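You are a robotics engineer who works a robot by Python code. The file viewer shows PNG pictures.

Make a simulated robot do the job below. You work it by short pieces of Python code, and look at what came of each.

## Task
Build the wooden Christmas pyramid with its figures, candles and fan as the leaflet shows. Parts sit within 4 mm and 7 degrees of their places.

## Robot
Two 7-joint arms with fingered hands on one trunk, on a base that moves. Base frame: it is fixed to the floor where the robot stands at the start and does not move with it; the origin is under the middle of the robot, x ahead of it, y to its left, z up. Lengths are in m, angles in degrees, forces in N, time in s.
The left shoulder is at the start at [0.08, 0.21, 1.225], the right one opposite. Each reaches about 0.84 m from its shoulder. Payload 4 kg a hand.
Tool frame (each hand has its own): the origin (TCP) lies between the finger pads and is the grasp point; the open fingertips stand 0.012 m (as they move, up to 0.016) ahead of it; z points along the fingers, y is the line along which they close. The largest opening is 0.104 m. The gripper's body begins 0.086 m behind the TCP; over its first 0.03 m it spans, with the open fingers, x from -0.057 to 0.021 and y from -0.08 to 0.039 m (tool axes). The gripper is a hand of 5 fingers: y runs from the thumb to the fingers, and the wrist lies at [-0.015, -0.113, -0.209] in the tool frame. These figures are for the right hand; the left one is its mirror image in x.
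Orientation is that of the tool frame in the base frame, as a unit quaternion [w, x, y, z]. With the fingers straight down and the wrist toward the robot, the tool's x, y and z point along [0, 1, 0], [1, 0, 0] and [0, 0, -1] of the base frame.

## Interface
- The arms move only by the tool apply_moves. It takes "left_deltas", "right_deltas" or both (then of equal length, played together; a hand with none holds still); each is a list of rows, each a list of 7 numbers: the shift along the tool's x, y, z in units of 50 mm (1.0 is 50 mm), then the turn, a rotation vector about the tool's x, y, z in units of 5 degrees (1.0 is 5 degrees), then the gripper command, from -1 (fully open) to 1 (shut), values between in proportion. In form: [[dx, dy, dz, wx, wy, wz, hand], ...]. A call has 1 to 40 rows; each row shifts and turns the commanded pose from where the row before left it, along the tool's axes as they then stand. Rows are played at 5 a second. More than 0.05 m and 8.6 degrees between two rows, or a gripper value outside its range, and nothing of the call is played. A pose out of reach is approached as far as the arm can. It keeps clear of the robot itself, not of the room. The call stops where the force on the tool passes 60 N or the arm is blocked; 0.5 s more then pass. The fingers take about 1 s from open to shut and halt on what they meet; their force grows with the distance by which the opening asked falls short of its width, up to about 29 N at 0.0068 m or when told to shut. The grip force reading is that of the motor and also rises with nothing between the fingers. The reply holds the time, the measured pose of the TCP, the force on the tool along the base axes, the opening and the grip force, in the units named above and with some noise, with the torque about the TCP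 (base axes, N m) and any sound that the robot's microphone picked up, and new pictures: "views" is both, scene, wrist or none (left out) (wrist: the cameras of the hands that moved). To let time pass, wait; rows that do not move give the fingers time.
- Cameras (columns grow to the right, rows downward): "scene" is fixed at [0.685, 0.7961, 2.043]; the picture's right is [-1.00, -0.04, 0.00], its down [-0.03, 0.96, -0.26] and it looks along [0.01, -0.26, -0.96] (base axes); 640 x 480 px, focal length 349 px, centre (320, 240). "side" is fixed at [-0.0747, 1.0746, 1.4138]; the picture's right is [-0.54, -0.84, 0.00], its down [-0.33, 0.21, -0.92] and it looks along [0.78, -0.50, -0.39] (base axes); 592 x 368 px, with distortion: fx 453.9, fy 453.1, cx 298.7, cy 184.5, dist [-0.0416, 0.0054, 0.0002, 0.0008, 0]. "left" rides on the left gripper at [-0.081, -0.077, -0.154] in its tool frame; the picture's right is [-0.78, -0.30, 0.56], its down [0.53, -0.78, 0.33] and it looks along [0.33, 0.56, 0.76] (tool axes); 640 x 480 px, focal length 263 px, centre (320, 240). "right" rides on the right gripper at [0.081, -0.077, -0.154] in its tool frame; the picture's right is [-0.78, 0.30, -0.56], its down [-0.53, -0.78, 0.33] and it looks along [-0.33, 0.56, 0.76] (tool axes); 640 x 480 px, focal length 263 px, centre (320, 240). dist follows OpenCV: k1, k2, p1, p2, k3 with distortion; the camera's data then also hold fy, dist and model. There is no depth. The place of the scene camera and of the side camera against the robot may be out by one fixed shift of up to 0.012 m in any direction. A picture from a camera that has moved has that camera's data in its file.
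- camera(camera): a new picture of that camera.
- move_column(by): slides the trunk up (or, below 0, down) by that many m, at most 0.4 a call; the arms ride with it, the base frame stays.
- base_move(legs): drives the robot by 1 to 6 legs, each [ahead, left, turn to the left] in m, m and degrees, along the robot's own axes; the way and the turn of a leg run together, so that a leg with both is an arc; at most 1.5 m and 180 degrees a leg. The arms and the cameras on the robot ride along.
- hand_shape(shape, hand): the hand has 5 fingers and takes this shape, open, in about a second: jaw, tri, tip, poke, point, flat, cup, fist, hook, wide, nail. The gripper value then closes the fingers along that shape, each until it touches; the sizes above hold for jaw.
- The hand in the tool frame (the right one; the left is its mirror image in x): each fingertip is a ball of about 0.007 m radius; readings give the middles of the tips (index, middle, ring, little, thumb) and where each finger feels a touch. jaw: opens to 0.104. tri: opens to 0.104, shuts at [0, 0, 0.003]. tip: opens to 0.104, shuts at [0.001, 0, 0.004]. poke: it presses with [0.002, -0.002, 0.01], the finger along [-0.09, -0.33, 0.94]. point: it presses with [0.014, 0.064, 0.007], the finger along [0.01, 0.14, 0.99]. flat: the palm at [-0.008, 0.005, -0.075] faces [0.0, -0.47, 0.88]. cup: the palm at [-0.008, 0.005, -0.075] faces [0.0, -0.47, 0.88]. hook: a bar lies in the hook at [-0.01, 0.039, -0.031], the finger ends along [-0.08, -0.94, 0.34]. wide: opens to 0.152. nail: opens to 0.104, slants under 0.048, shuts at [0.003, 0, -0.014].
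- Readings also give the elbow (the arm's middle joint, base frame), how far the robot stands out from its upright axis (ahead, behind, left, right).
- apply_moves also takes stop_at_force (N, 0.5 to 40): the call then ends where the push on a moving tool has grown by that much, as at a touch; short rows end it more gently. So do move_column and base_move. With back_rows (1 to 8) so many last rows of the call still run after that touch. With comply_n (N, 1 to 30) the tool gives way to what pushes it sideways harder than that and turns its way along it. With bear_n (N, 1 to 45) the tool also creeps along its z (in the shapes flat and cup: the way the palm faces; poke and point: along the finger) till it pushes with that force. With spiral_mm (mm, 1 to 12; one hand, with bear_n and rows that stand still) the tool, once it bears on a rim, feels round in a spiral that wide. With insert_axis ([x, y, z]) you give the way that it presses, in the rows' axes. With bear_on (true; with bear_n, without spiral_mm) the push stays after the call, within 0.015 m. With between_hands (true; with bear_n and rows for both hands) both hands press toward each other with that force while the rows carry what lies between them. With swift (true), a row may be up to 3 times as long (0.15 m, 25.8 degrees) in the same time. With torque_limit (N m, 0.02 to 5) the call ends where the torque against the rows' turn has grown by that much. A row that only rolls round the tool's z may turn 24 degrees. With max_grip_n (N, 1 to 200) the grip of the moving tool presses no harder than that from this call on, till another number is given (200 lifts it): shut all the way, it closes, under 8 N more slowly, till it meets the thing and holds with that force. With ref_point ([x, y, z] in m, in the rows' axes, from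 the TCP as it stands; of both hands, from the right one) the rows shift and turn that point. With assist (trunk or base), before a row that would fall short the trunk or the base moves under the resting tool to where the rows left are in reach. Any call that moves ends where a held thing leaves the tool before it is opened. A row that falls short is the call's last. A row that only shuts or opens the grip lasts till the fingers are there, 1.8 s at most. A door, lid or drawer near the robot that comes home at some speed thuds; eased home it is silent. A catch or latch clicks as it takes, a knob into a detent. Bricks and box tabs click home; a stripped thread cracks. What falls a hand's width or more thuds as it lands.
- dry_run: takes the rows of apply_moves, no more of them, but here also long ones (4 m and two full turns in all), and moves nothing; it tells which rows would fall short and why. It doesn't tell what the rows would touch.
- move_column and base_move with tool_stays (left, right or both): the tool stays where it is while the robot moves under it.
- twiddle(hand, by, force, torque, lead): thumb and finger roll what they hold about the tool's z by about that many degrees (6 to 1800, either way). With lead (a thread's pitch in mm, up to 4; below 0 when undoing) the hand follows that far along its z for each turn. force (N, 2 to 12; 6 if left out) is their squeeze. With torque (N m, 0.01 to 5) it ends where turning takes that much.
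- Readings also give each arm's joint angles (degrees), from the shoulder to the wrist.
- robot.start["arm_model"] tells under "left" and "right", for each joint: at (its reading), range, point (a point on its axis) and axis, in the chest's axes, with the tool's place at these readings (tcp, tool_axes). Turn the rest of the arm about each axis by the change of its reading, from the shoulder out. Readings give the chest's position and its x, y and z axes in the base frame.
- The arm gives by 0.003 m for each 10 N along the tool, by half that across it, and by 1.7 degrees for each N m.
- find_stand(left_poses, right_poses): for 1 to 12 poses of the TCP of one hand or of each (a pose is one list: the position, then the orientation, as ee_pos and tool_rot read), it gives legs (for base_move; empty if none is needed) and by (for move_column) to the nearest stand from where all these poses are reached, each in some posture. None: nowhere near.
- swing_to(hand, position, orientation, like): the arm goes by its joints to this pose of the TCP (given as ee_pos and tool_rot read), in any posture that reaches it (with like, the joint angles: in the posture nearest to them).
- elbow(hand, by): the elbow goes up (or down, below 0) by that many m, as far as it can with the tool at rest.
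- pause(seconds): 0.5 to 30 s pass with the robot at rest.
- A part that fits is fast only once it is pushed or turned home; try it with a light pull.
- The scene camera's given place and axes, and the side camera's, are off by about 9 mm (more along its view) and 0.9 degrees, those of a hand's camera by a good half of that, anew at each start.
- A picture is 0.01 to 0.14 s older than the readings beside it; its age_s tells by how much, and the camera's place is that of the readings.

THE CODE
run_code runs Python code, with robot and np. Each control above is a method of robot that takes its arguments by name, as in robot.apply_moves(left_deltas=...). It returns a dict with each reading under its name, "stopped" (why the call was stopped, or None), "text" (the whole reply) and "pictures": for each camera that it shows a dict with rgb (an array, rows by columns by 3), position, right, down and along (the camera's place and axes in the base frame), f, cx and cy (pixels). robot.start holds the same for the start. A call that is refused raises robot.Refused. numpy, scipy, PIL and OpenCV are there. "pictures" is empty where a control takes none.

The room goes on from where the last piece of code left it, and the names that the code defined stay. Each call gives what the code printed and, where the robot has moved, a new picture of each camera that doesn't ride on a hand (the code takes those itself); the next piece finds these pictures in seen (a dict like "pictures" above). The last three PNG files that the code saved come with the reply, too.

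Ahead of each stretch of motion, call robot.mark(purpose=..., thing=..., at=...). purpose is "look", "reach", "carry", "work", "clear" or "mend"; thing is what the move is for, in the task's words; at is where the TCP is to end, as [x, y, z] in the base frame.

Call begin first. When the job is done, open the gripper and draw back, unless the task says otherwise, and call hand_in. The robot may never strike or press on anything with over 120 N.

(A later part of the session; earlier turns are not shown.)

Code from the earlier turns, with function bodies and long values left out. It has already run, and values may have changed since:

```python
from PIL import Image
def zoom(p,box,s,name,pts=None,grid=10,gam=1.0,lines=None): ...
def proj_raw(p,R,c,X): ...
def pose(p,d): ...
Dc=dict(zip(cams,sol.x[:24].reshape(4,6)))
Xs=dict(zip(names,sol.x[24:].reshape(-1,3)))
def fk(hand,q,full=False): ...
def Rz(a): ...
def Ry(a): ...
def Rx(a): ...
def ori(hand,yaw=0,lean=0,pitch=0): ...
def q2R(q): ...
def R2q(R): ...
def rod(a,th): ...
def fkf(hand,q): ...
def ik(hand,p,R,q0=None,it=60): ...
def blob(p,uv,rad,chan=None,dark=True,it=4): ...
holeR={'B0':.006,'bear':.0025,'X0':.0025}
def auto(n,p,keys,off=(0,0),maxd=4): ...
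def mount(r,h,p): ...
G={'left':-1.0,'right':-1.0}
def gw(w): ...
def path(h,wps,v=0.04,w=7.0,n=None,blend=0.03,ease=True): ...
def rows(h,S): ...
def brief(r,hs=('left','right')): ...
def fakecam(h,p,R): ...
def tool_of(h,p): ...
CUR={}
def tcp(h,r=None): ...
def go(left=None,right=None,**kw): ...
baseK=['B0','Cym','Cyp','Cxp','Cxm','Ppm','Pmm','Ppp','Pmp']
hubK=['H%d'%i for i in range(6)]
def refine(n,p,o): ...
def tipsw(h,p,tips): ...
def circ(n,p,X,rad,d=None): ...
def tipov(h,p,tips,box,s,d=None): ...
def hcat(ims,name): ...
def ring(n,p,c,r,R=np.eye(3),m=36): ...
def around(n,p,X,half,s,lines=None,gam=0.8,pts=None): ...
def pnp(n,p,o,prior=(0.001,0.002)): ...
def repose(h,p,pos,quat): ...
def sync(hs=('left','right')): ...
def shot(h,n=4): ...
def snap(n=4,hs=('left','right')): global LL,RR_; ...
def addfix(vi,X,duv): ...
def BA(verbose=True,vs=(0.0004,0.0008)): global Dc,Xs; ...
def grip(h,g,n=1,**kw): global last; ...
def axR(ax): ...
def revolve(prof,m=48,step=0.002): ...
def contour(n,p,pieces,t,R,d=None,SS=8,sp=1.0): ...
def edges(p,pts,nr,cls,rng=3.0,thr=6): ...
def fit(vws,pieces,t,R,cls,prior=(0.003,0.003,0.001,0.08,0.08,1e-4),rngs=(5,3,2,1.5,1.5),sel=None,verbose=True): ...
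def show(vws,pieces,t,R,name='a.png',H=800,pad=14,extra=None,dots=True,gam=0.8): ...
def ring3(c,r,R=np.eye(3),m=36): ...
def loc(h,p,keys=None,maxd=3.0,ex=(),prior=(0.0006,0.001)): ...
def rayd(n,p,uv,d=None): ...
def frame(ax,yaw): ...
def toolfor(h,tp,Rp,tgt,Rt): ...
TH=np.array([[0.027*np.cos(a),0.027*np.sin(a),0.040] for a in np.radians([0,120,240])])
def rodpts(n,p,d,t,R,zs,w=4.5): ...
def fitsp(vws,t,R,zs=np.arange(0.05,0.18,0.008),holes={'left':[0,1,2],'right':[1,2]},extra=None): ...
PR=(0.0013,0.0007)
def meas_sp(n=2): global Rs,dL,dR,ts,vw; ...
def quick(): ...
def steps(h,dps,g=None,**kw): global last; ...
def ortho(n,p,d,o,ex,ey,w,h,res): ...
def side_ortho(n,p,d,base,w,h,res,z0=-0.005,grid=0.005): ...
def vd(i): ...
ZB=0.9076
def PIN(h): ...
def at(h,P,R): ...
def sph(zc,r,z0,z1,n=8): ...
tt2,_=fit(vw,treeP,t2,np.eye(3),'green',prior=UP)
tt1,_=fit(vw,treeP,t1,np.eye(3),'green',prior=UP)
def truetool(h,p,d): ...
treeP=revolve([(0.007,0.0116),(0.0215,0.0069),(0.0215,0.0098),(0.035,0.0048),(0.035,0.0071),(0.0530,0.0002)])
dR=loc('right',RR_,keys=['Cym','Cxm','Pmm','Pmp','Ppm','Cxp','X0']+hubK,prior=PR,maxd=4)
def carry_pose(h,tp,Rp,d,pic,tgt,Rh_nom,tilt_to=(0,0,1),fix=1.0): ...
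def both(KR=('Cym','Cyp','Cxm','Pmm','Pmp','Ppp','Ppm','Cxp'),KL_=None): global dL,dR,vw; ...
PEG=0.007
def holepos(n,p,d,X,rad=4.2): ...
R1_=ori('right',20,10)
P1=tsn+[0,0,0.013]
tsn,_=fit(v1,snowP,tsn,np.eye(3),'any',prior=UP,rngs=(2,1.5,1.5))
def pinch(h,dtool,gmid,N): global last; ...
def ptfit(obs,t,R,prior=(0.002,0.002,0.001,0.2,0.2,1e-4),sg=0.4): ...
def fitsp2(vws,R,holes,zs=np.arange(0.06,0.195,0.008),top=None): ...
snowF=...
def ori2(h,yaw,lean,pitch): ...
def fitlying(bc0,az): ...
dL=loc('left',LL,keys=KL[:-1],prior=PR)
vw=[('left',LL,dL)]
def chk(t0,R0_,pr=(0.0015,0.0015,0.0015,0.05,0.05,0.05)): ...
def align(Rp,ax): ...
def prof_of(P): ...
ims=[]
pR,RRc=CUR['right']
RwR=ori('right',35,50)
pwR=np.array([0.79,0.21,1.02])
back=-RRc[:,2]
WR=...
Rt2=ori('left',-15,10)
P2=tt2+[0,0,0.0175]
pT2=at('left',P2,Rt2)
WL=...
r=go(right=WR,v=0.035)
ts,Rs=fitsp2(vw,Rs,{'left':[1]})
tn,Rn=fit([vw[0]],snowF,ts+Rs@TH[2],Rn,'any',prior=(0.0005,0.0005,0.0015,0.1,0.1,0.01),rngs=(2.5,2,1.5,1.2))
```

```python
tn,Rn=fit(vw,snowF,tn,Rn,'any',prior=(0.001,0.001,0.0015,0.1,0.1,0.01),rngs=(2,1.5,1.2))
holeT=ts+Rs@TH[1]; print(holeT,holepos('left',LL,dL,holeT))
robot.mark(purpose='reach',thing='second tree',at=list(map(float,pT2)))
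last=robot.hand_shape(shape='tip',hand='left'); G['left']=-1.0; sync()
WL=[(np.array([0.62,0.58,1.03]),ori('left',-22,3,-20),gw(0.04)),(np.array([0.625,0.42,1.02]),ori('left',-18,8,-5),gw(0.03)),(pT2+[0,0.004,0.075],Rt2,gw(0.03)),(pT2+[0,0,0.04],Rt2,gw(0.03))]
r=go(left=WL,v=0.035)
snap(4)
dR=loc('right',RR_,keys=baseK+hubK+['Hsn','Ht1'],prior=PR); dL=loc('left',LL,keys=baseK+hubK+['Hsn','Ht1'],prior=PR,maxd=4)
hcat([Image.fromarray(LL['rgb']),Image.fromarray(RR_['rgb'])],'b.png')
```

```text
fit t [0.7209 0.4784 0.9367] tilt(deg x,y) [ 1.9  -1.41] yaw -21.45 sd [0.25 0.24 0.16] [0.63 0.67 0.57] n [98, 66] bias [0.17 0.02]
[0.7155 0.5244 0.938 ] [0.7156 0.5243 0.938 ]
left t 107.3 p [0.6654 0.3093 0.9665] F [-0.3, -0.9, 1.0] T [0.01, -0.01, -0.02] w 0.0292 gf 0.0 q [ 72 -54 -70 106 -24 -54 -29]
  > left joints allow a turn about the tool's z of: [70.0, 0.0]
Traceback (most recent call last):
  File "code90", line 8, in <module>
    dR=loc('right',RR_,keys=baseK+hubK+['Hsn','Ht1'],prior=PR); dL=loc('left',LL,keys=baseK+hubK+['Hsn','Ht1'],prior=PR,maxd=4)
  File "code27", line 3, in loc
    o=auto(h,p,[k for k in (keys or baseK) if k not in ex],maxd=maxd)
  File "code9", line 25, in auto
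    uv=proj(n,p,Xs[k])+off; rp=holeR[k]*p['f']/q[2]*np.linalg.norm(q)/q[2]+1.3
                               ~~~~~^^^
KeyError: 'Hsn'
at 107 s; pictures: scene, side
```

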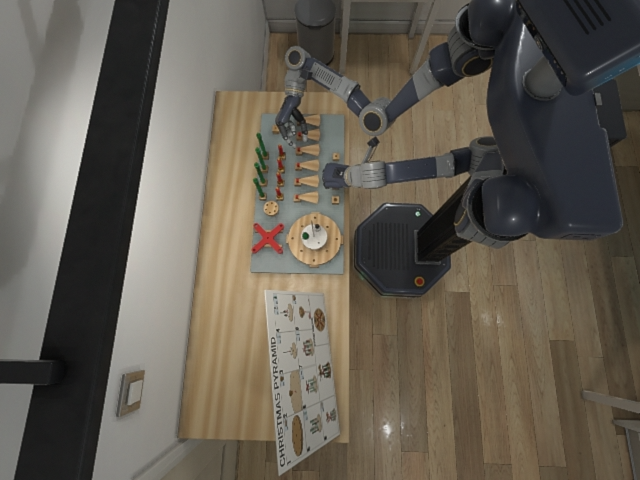

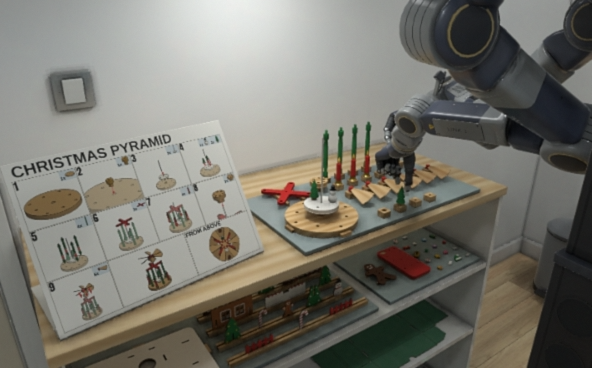

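```python
print(holeR)
holeR['Hsn']=0.003; holeR['Ht1']=0.003
dR=loc('right',RR_,keys=baseK[1:]+hubK+['Hsn','Ht1'],prior=PR); dL=loc('left',LL,keys=baseK[1:]+hubK+['Hsn','Ht1'],prior=PR,maxd=4)
vw=[('left',LL,dL),('right',RR_,dR)]
tq,Rq=fit(vw,treeP,tt2,np.eye(3),'green',prior=(0.002,0.002,0.0005,0.02,0.02,1e-4),rngs=(3,2,1.5,1.2))
show(vw,treeP,tq,Rq,pad=30)
hcat([Image.fromarray(LL['rgb']),Image.fromarray(RR_['rgb'])],'b.png')
```

```text
{'B0': 0.006, 'bear': 0.0025, 'X0': 0.0025, 'Cym': 0.004, 'Cyp': 0.004, 'Cxp': 0.004, 'Cxm': 0.004, 'Ppm': 0.004, 'Pmm': 0.004, 'Ppp': 0.004, 'Pmp': 0.004, 'Xpm': 0.004, 'Xmm': 0.004, 'Xpp': 0.004, 'Xmp': 0.004, 'Txp': 0.003, 'Tym': 0.003, 'Typ': 0.003, 'H0': 0.003, 'H1': 0.003, 'H2': 0.003, 'H3': 0.003, 'H4': 0.003, 'H5': 0.003}
right loc ['Cym', 'Cxp', 'Ppm', 'Pmm', 'H1', 'H2', 'H4', 'Hsn', 'Ht1'] rms 0.24 tcp shift mm [ 0.18 -1.23  0.05] rot [-0.01 -0.   -0.  ]
left loc ['Cxm', 'Pmm', 'Hsn', 'Ht1'] rms 0.24 tcp shift mm [-1.11 -1.26  1.48] rot [-0.02  0.    0.07]
fit t [0.6658 0.3064 0.9078] tilt(deg x,y) [-0.14  0.04] yaw 0.00 sd [0.16 0.18 0.18] [0.36 0.34 0.01] n [74, 86] bias [ 0.16 -0.04]
at 107 s; pictures: a.png, b.png
```

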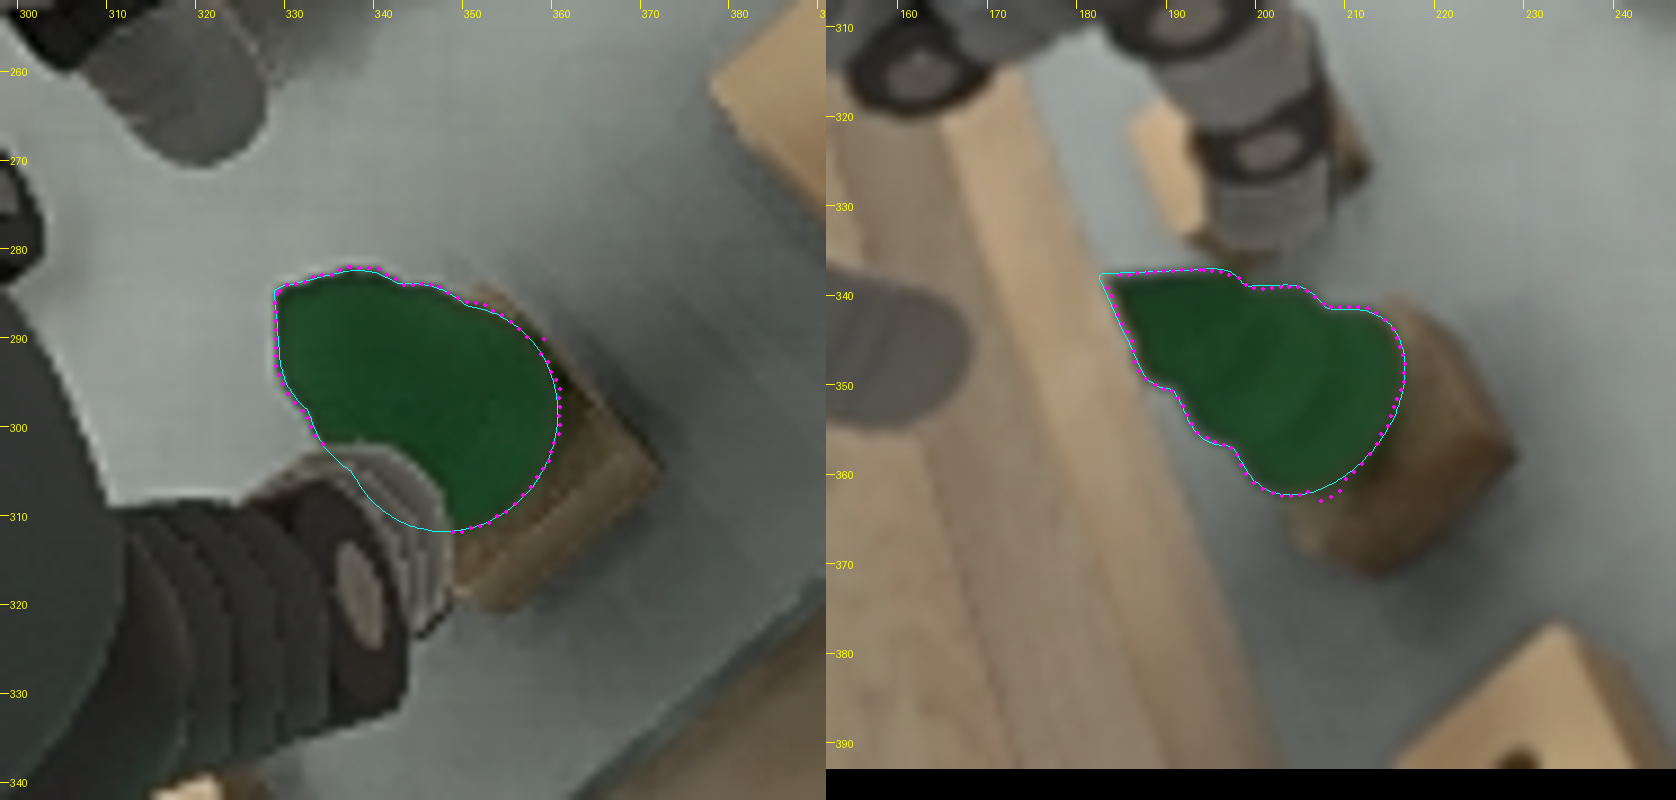

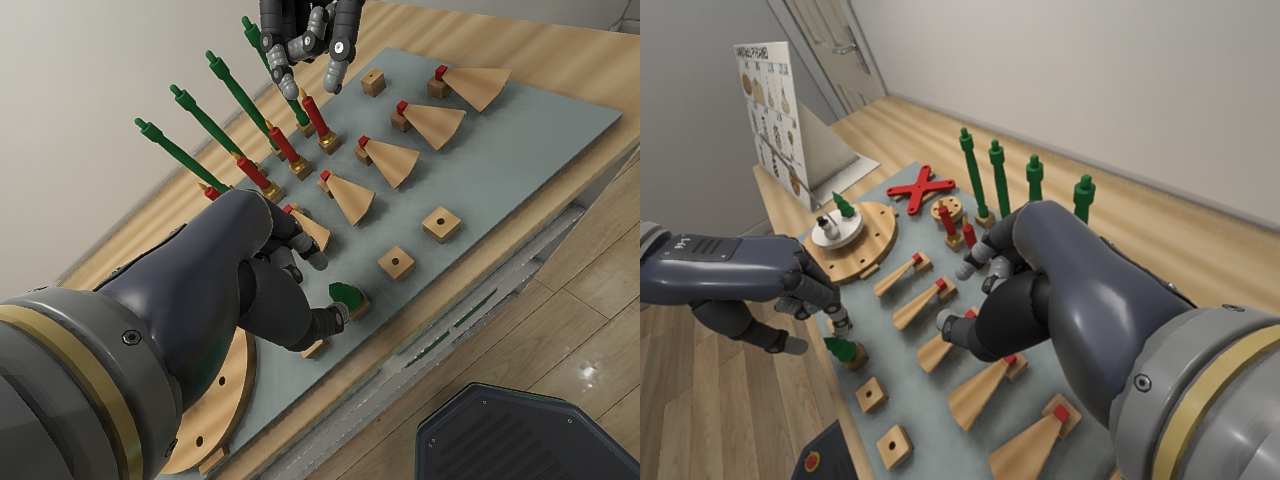

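```python
def tipview(h,vws,name='a.png',pad=22,H=600,extra=()):
    pic=LL if h=='left' else RR_; d=dL if h=='left' else dR
    pt,Rt=truetool(h,pic,d); ft=np.array(last[h+'_fingertips'])[[0,4]]; Wp=pt+ft@Rt.T; ims=[]
    for n,p,d in vws:
        ps=pose(p,Dc[n] if d is None else Dc[n]+d); L=[]
        for w in Wp:
            v=w-ps[1]; L.append(proj_raw(p,*ps,ring3(w,0.007,axR(v/np.linalg.norm(v)))))
        cc=np.vstack(L); lo=np.floor(cc.min(0)-pad).astype(int); hi=np.ceil(cc.max(0)+pad).astype(int)
        L+=[proj_raw(p,*ps,E) for E in extra]
        s=min(H/(hi[1]-lo[1]),(1600/len(vws))/(hi[0]-lo[0]))
        ims.append(zoom(p,(lo[0],lo[1],hi[0],hi[1]),s,None,grid=10,gam=0.7,lines=[[tuple(q) for q in l] for l in L]))
    print(ft); return hcat(ims,name)
tipview('left',vw); print(PIN('left'))
```

```text
[[ 0.0003  0.0221  0.0042]
 [ 0.0005 -0.0221  0.0034]]
[-0.0007  0.0005  0.003 ]
at 107 s; pictures: a.png
```

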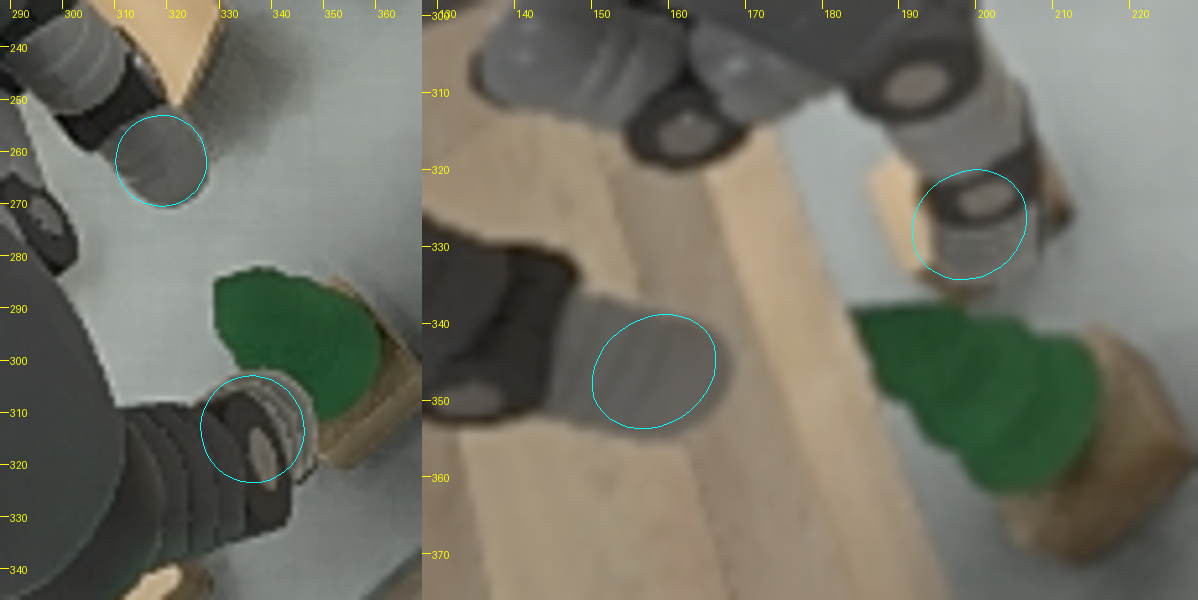

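```python
def goal(h,P,R=None):
    pic=LL if h=='left' else RR_; d=dL if h=='left' else dR
    pt,Rt=truetool(h,pic,d); R=CUR[h][1] if R is None else R
    return at(h,P,R)+(CUR[h][0]-pt),R
pg,Rg=goal('left',np.r_[tq[:2],ZB+0.0182],Rt2); print(pg-CUR['left'][0])
assert np.linalg.norm(pg-CUR['left'][0])<0.05
r=go(left=[(pg,Rg,gw(0.028))],v=0.02)
snap(3,hs=('left',)); dL=loc('left',LL,keys=baseK[1:]+hubK+['Hsn','Ht1'],prior=PR,maxd=4)
pt,Rt=truetool('left',LL,dL)
t2_,R2_=fit([('left',LL,dL)],treeP,tq,np.eye(3),'green',prior=(0.002,0.002,0.0003,0.003,0.003,1e-4),rngs=(3,2,1.5,1.2))
e=Rt.T@(t2_+[0,0,0.018]-pt)-PIN('left'); print('err in tool mm',e*1000)
if np.abs(e).max()<0.003:
    r=pinch('left',e,gw(0.022),6)
    snap(3); dL=loc('left',LL,keys=baseK[1:]+hubK+['Hsn','Ht1'],prior=PR,maxd=4); dR=loc('right',RR_,keys=baseK[1:]+hubK+['Hsn','Ht1'],prior=PR); vw=[('left',LL,dL),('right',RR_,dR)]
    tq2,Rq2=fit(vw,treeP,tq,np.eye(3),'green',prior=(0.002,0.002,0.001,0.1,0.1,1e-4),rngs=(3,2,1.5,1.2))
    show(vw,treeP,tq2,Rq2,pad=30)
```

```text
[ 0.0014 -0.0003 -0.0393]
left t 108.5 p [0.6655 0.3083 0.9269] F [0.5, 0.1, -0.4] T [-0.02, -0.01, 0.01] w 0.0292 gf 0.2 q [ 71 -49 -67 100 -20 -49 -26]
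  > left joints allow a turn about the tool's z of: [70.0, 0.0]
left loc ['H0', 'H1', 'H2', 'H3', 'H4', 'H5', 'Hsn', 'Ht1'] rms 0.19 tcp shift mm [-0.   -1.35  1.78] rot [ 0.02 -0.02 -0.02]
fit t [0.6661 0.3065 0.9077] tilt(deg x,y) [-0.08 -0.01] yaw -0.00 sd [0.2 0.1 0.3] [0.15 0.16 0.01] n [103] bias [0.19]
err in tool mm [ 0.897   0.1726 -0.0641]
left t 110.2 p [0.6663 0.3084 0.9276] F [-0.2, 0.0, 0.1] T [-0.04, 0.03, 0.03] w 0.0188 gf 5.4 q [ 71 -49 -67 101 -20 -50 -27]
  > left_mean force: [0.14, -0.25, -0.15]
  > left_touch: [[-0.0009, 0.0107, 0.0048], -, -, -, [0.0007, -0.0112, 0.0033]]
  > right_mean force: [-0.04, -0.3, 0.12]
  > left joints allow a turn about the tool's z of: [70.0, 0.0]
  tips [[0.0002, 0.0151, 0.0036], [-0.0002, -0.0167, 0.002]]
left loc ['H0', 'H1', 'H2', 'H3', 'H4', 'H5', 'Hsn', 'Ht1'] rms 0.22 tcp shift mm [-0.82 -0.2   0.97] rot [ 0.03 -0.02 -0.02]
right loc ['Cym', 'Cxp', 'Ppm', 'H1', 'H2', 'Hsn', 'Ht1'] rms 0.21 tcp shift mm [ 0.15 -1.27 -0.05] rot [-0.02 -0.   -0.02]
fit t [0.6658 0.3067 0.9078] tilt(deg x,y) [-1.8  -0.59] yaw -0.01 sd [0.21 0.14 0.24] [0.27 0.4  0.01] n [88, 70] bias [0.34 0.08]
at 110 s; pictures: scene, side, a.png
```

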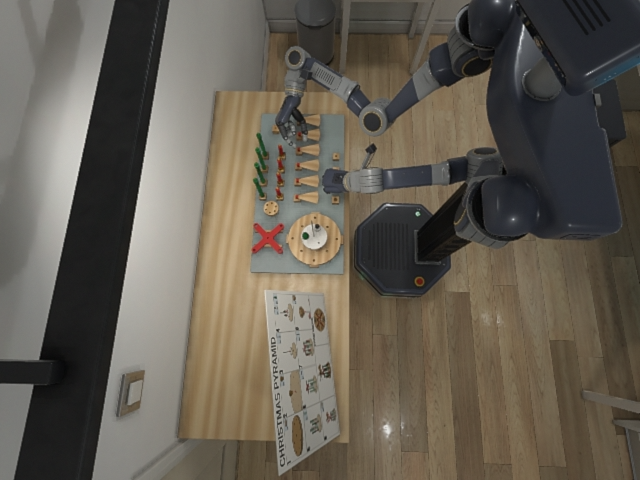

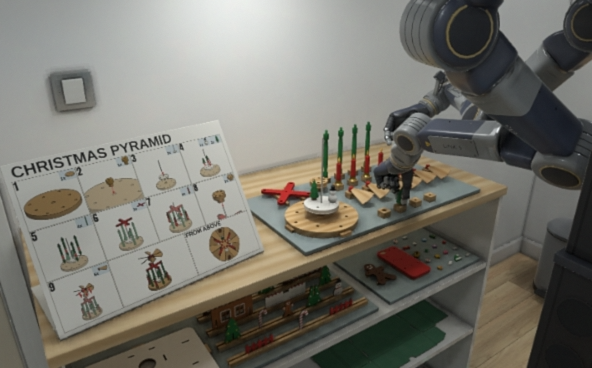

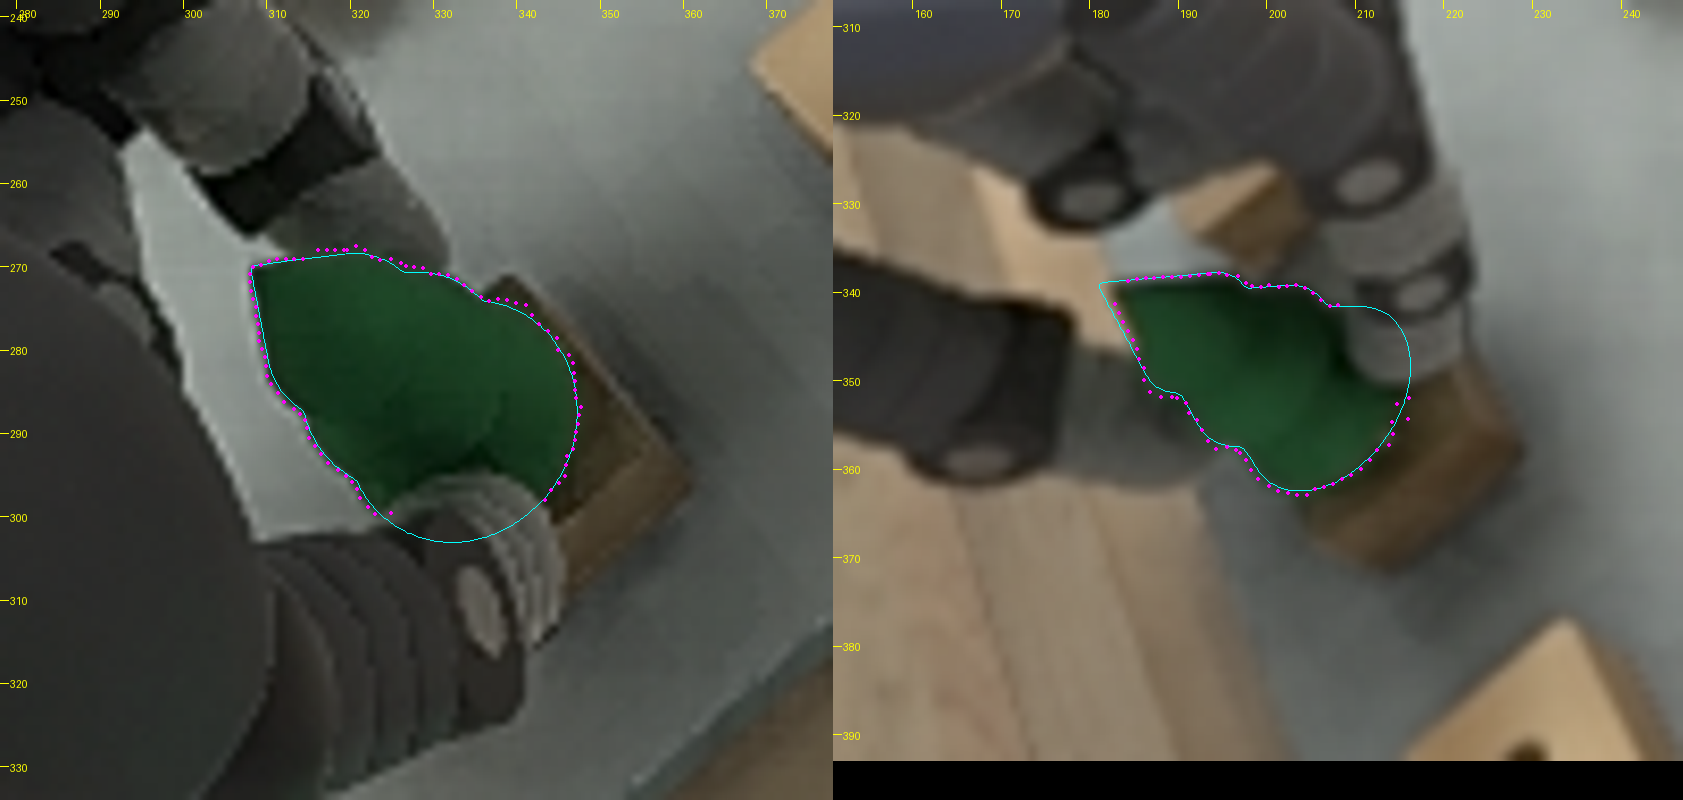

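```python
robot.mark(purpose='carry',thing='second tree',at=[0.7156,0.5243,0.958])
r=steps('left',[[0,0,0.003],[0,0,0.006],[0,0,0.008],[0,0,0.008]])
KA=baseK[1:]+hubK+['Hsn','Ht1']
def look(n=3,keys=None,hs=('left','right')):
    global dL,dR,vw
    snap(n,hs); keys=keys or KA
    if 'left' in hs: dL=loc('left',LL,keys=keys,prior=PR,maxd=4)
    if 'right' in hs: dR=loc('right',RR_,keys=keys,prior=PR,maxd=4)
    vw=[('left',LL,dL),('right',RR_,dR)]
look()
tq3,Rq3=fit(vw,treeP,tq2+[0,0,0.025],Rq2,'green',prior=(0.002,0.002,0.002,0.1,0.1,1e-4),rngs=(4,3,2,1.5,1.2))
show(vw,treeP,tq3,Rq3,pad=30)
pt,Rt=truetool('left',LL,dL); print('axis in tool',Rt.T@Rq3[:,2],'groove',Rt.T@(tq3+Rq3[:,2]*0.0175-pt))
```

```text
left t 111.4 p [0.6672 0.3098 0.9527] F [0.1, 0.5, -0.7] T [-0.01, -0.01, -0.03] w 0.0188 gf 5.9 q [ 72 -51 -70 104 -23 -53 -26]
  > left_touch: [[-0.0001, 0.011, 0.004], -, -, -, [0.0003, -0.0108, 0.0024]]
  > left joints allow a turn about the tool's z of: [70.0, 0.0]
left loc ['Cxm', 'H1', 'H2', 'Hsn', 'Ht1'] rms 0.16 tcp shift mm [-1.44 -1.34  1.76] rot [ 0.01 -0.   -0.  ]
right loc ['Cym', 'Cxp', 'Ppm', 'Pmm', 'H1', 'H2', 'Hsn', 'Ht1'] rms 0.19 tcp shift mm [ 0.19 -1.3   0.03] rot [-0.01  0.   -0.01]
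fit t [0.6659 0.3071 0.9338] tilt(deg x,y) [-1.62 -0.73] yaw -0.01 sd [0.18 0.14 0.2 ] [0.27 0.38 0.01] n [87, 75] bias [0.24 0.02]
axis in tool [-0.1923 -0.0244 -0.981 ] groove [-0.0011  0.0001  0.0034]
at 111 s; pictures: scene, side, a.png
```

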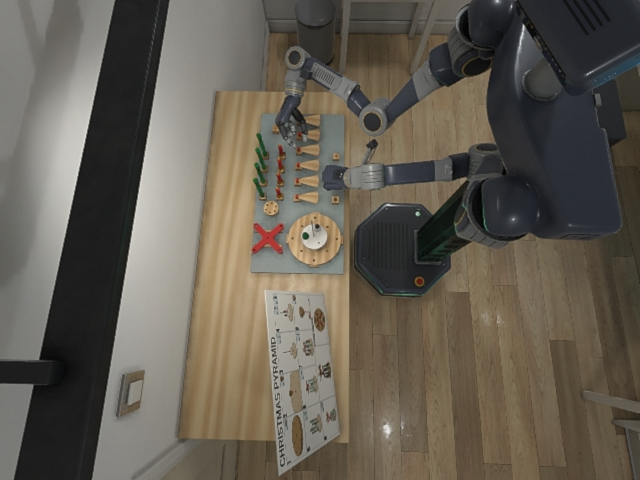

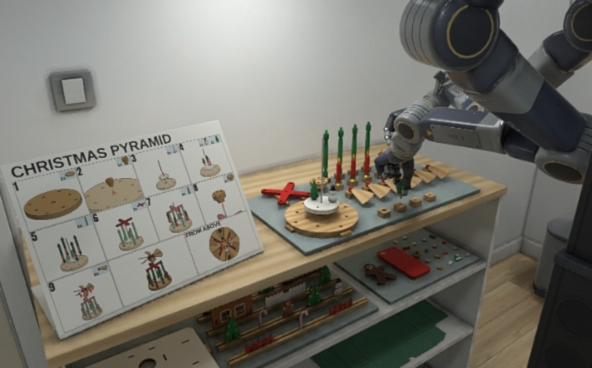

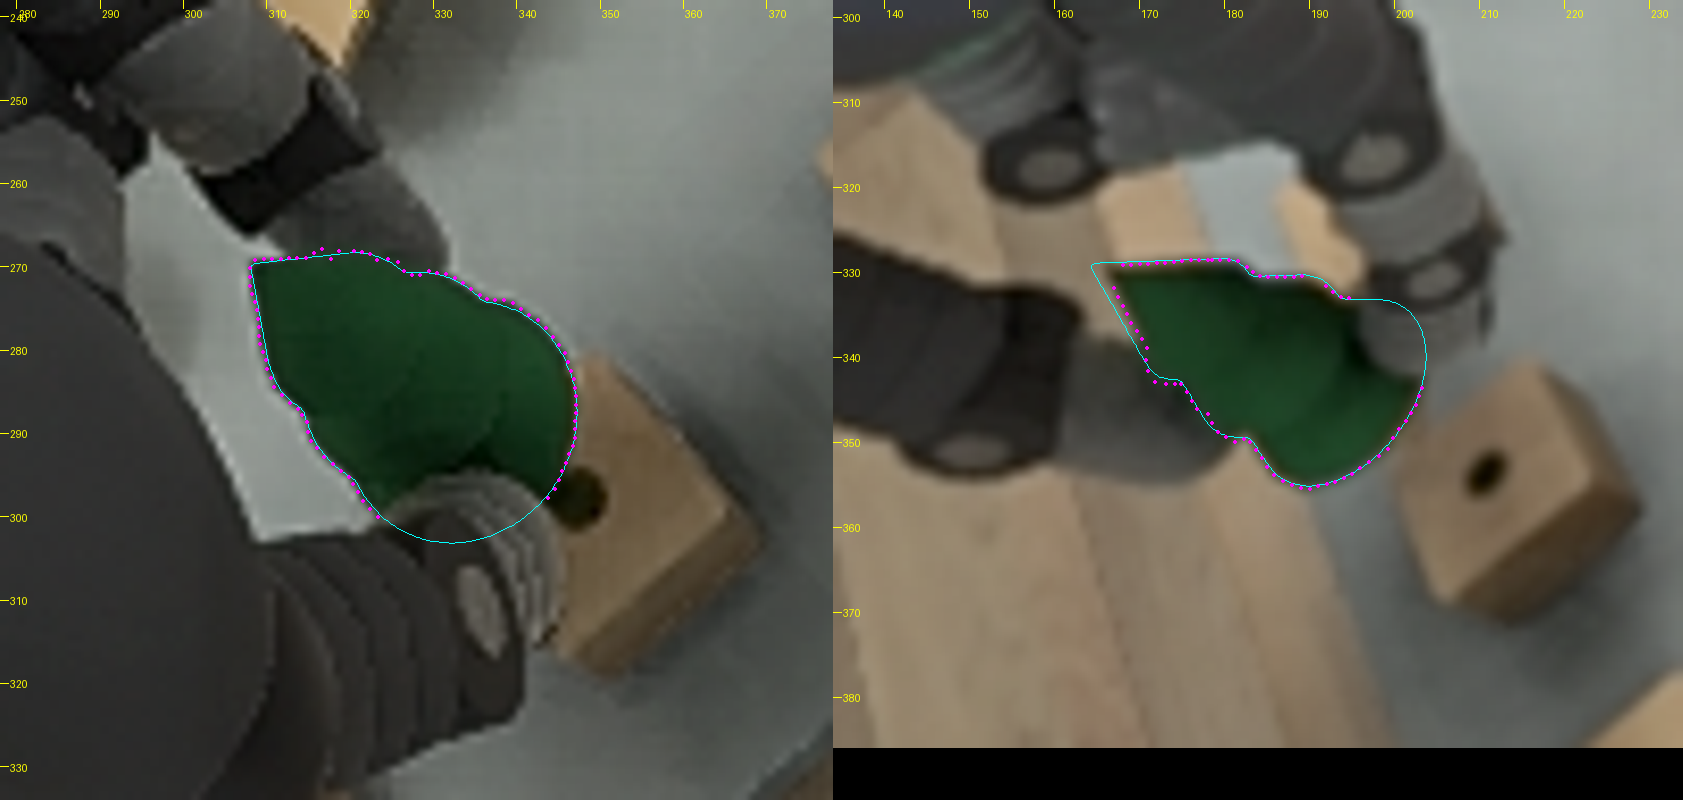

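```python
def inhand(h,t,R):
    pt,Rt=truetool(h,LL if h=='left' else RR_,dL if h=='left' else dR); return Rt.T@(t-pt),Rt.T@R
def fromhand(h,oh):
    pt,Rt=truetool(h,LL if h=='left' else RR_,dL if h=='left' else dR); return pt+Rt@oh[0],Rt@oh[1]
oh=inhand('left',tq3,Rq3)
pH,RH=carry_pose('left',tq3,Rq3,dL,LL,holeT+[0,0,PEG+0.005],ori('left',15,11),tilt_to=Rs[:,2]); print(pH)
W=[((0.655,0.37,0.985),ori('left',-10,10),1.0),((0.645,0.46,0.99),ori('left',0,10),1.0),((0.655,0.545,0.99),ori('left',12,11),1.0),(pH+[-0.012,0.014,0.012],RH,1.0),(pH,RH,1.0)]
S=go(left=W,dry=True,v=0.03,blend=0.02)
print(np.array([s[0] for s in S['left']]))
```

```text
[0.7168 0.5271 0.9689]
12 rows; every row is in reach
left fingertips at the last pose, as now bent (base frame): [[0.731, 0.529, 0.964], [0.712, 0.545, 1.025], [0.705, 0.561, 1.029], [0.7, 0.572, 1.031], [0.7, 0.522, 0.967]]
[[0.6649 0.3212 0.9588]
 [0.6598 0.3465 0.9724]
 [0.655  0.3726 0.9835]
 [0.6515 0.4012 0.9867]
 [0.6483 0.4302 0.9883]
 [0.6461 0.4592 0.9897]
 [0.6483 0.4881 0.99  ]
 [0.6517 0.517  0.99  ]
 [0.6598 0.5401 0.989 ]
 [0.6846 0.5427 0.9846]
 [0.7094 0.5353 0.9759]
 [0.7168 0.5271 0.9689]]
at 111 s; pictures: scene, side
```

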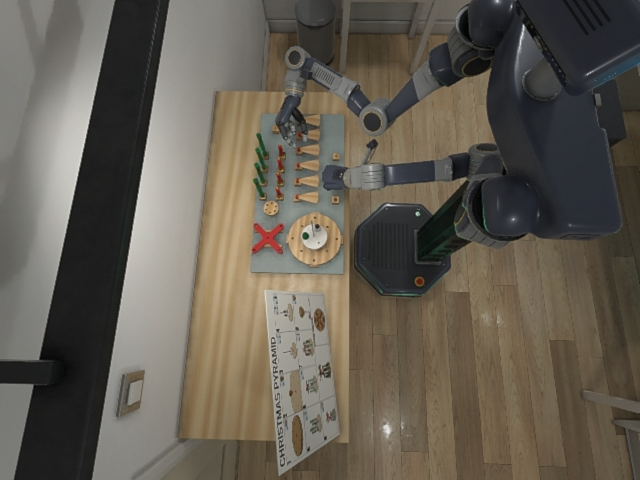

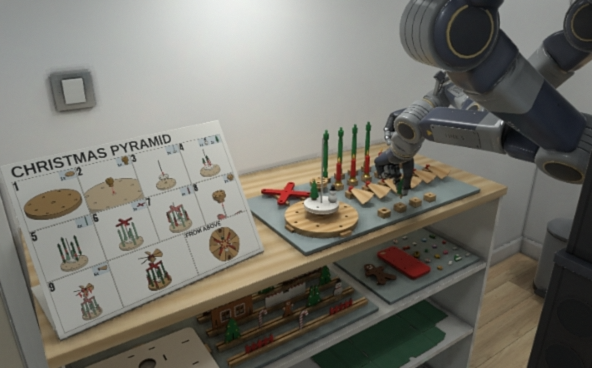

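```python
r=go(left=W,v=0.028,blend=0.02)
look(4,baseK[1:]+hubK+['Hsn','Ht1'])
t0_,R0__=fromhand('left',oh); print('pred',t0_)
tq4,Rq4=fit(vw,treeP,t0_,R0__,'green',prior=(0.001,0.001,0.0007,0.03,0.03,1e-4),rngs=(3,2,1.5,1.2))
ts,Rs=fitsp2(vw,Rs,{},zs=np.arange(0.06,0.195,0.008)); 
print('peg tip - hole',(tq4-PEG*Rq4[:,2]-holeT)*1000,(ts+Rs@TH[1]-holeT)*1000)
show(vw,treeP,tq4,Rq4,pad=30,extra=[ring3(holeT,0.003,Rs)])
hcat([Image.fromarray(LL['rgb']),Image.fromarray(RR_['rgb'])],'b.png')
```

```text
left t 115.3 p [0.7154 0.5276 0.9701] F [0.7, 0.2, 0.0] T [0.01, 0.01, 0.0] w 0.0175 gf 6.0 q [ 45  -6 -46 113  -5 -74  18]
  > left_touch: [[-0.0012, 0.0104, 0.0056], -, -, -, [-0.0008, -0.0108, 0.0032]]
  > left joints allow a turn about the tool's z of: [230.0, -60.0]
left loc ['Cxp', 'Cxm', 'Pmp', 'H0', 'H1', 'H2', 'H3', 'H4', 'H5'] rms 0.21 tcp shift mm [-0.51 -1.04  0.38] rot [0.   0.   0.01]
right loc ['Cym', 'Cxp', 'Cxm', 'Ppm', 'Pmm', 'H1', 'H2', 'H4', 'Hsn', 'Ht1'] rms 0.16 tcp shift mm [0.74 0.21 0.14] rot [-0.02 -0.01 -0.02]
pred [0.7149 0.5253 0.9498]
fit t [0.7152 0.5249 0.95  ] tilt(deg x,y) [ 0.56 -1.32] yaw 29.79 sd [0.17 0.18 0.26] [0.33 0.32 0.01] n [87, 60] bias [ 0.25 -0.28]
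spindle tip [0.7307 0.5034 0.8973] top [0.735  0.5013 1.0972] tilt [ 1.21 -0.6 ] yaw 6.8 n [(0, 4), (0, 5)] res 0.6 0.24
peg tip - hole [-0.3549  0.6281  5.0006] [-0.073   0.2073 -0.1184]
at 115 s; pictures: scene, side, a.png, b.png
```

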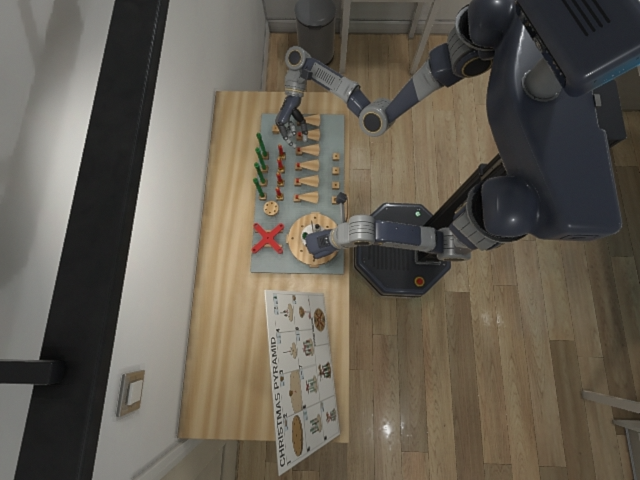

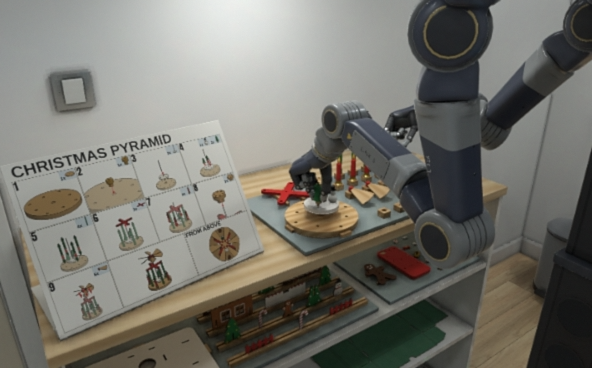

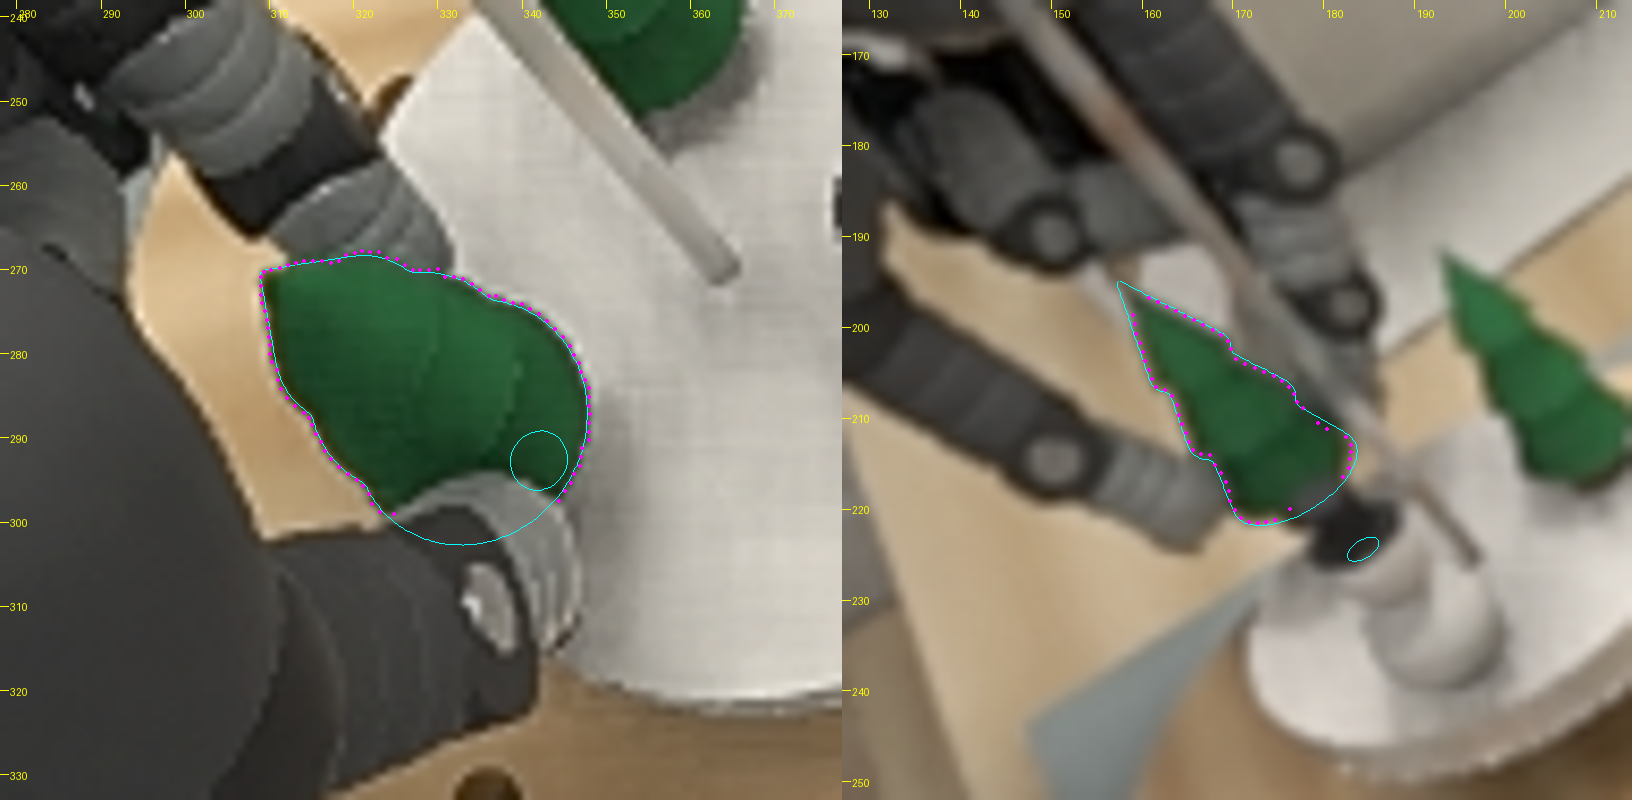

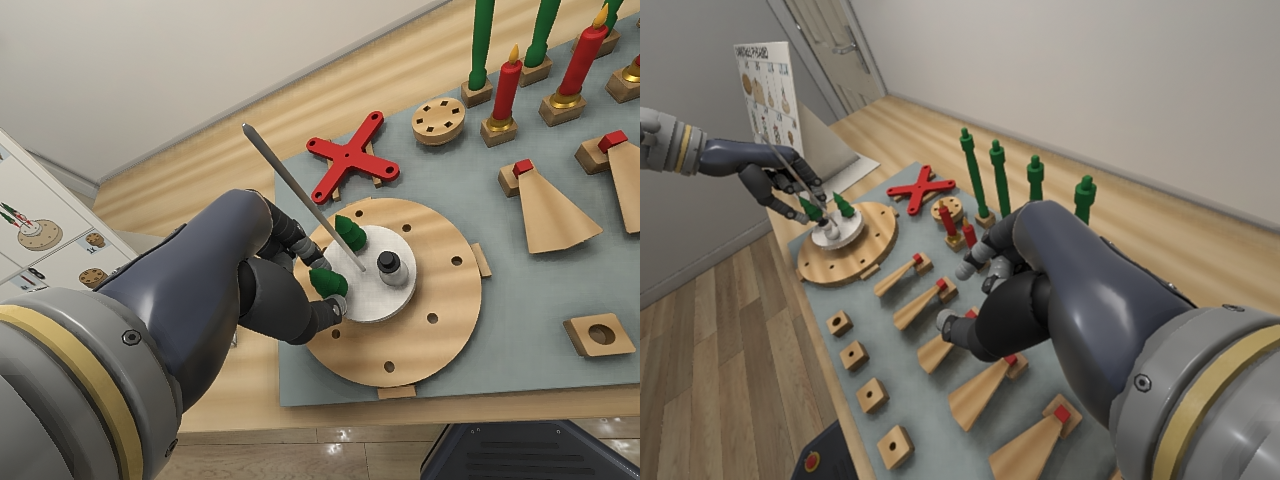

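```python
z0=CUR['left'][0][2]
r=steps('left',[[0.0003,-0.0005,-0.002],[0,0,-0.0018]]+[[0,0,-0.0012]]*7+[[0,0,-0.0005]],stop_at_force=3)
print(r['stopped'], (CUR['left'][0][2]-z0)*1000)
look(4)
t0_,R0__=fromhand('left',oh); print('pred',t0_)
tq5,Rq5=fit(vw,treeP,t0_,R0__,'green',prior=(0.001,0.001,0.001,0.06,0.06,1e-4),rngs=(3,2,1.5,1.2))
ts,Rs=fitsp2(vw,Rs,{}); 
print('shoulder - hole',(tq5-ts-Rs@TH[1])*1000)
show(vw,treeP,tq5,Rq5,pad=30,extra=[ring3(holeT,0.003,Rs)])
```

```text
left t 117.4 p [0.7172 0.5279 0.9574] F [-0.2, 0.8, 1.7] T [-0.01, -0.01, 0.0] w 0.0177 gf 5.9 q [ 45  -7 -45 112  -5 -71  17]
  > left_touch: [[-0.0005, 0.0103, 0.0044], -, -, -, [-0.0003, -0.0118, 0.0027]]
  > left joints allow a turn about the tool's z of: [230.0, -60.0]
None -12.699999999999934
left loc ['Cxm', 'Ppm', 'Pmp', 'H0', 'H1', 'H2', 'H3', 'H4', 'H5'] rms 0.20 tcp shift mm [-1.18 -0.89  0.34] rot [0.   0.   0.03]
right loc ['Cym', 'Cxp', 'Cxm', 'Ppm', 'Pmm', 'H1', 'H2', 'H4', 'Hsn', 'Ht1'] rms 0.17 tcp shift mm [0.54 0.28 0.03] rot [-0.02 -0.01 -0.01]
pred [0.716  0.5256 0.9371]
fit t [0.7163 0.5256 0.9373] tilt(deg x,y) [ 0.34 -1.12] yaw 29.74 sd [0.2  0.22 0.4 ] [0.36 0.34 0.01] n [85, 45] bias [ 0.29 -0.11]
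spindle tip [0.7306 0.5033 0.8973] top [0.7335 0.5005 1.0973] tilt [ 0.85 -0.8 ] yaw 6.7 n [(0, 1), (0, 8)] res 3.8 1.07
shoulder - hole [ 1.2572  1.1948 -0.5438]
at 118 s; pictures: scene, side, a.png
```

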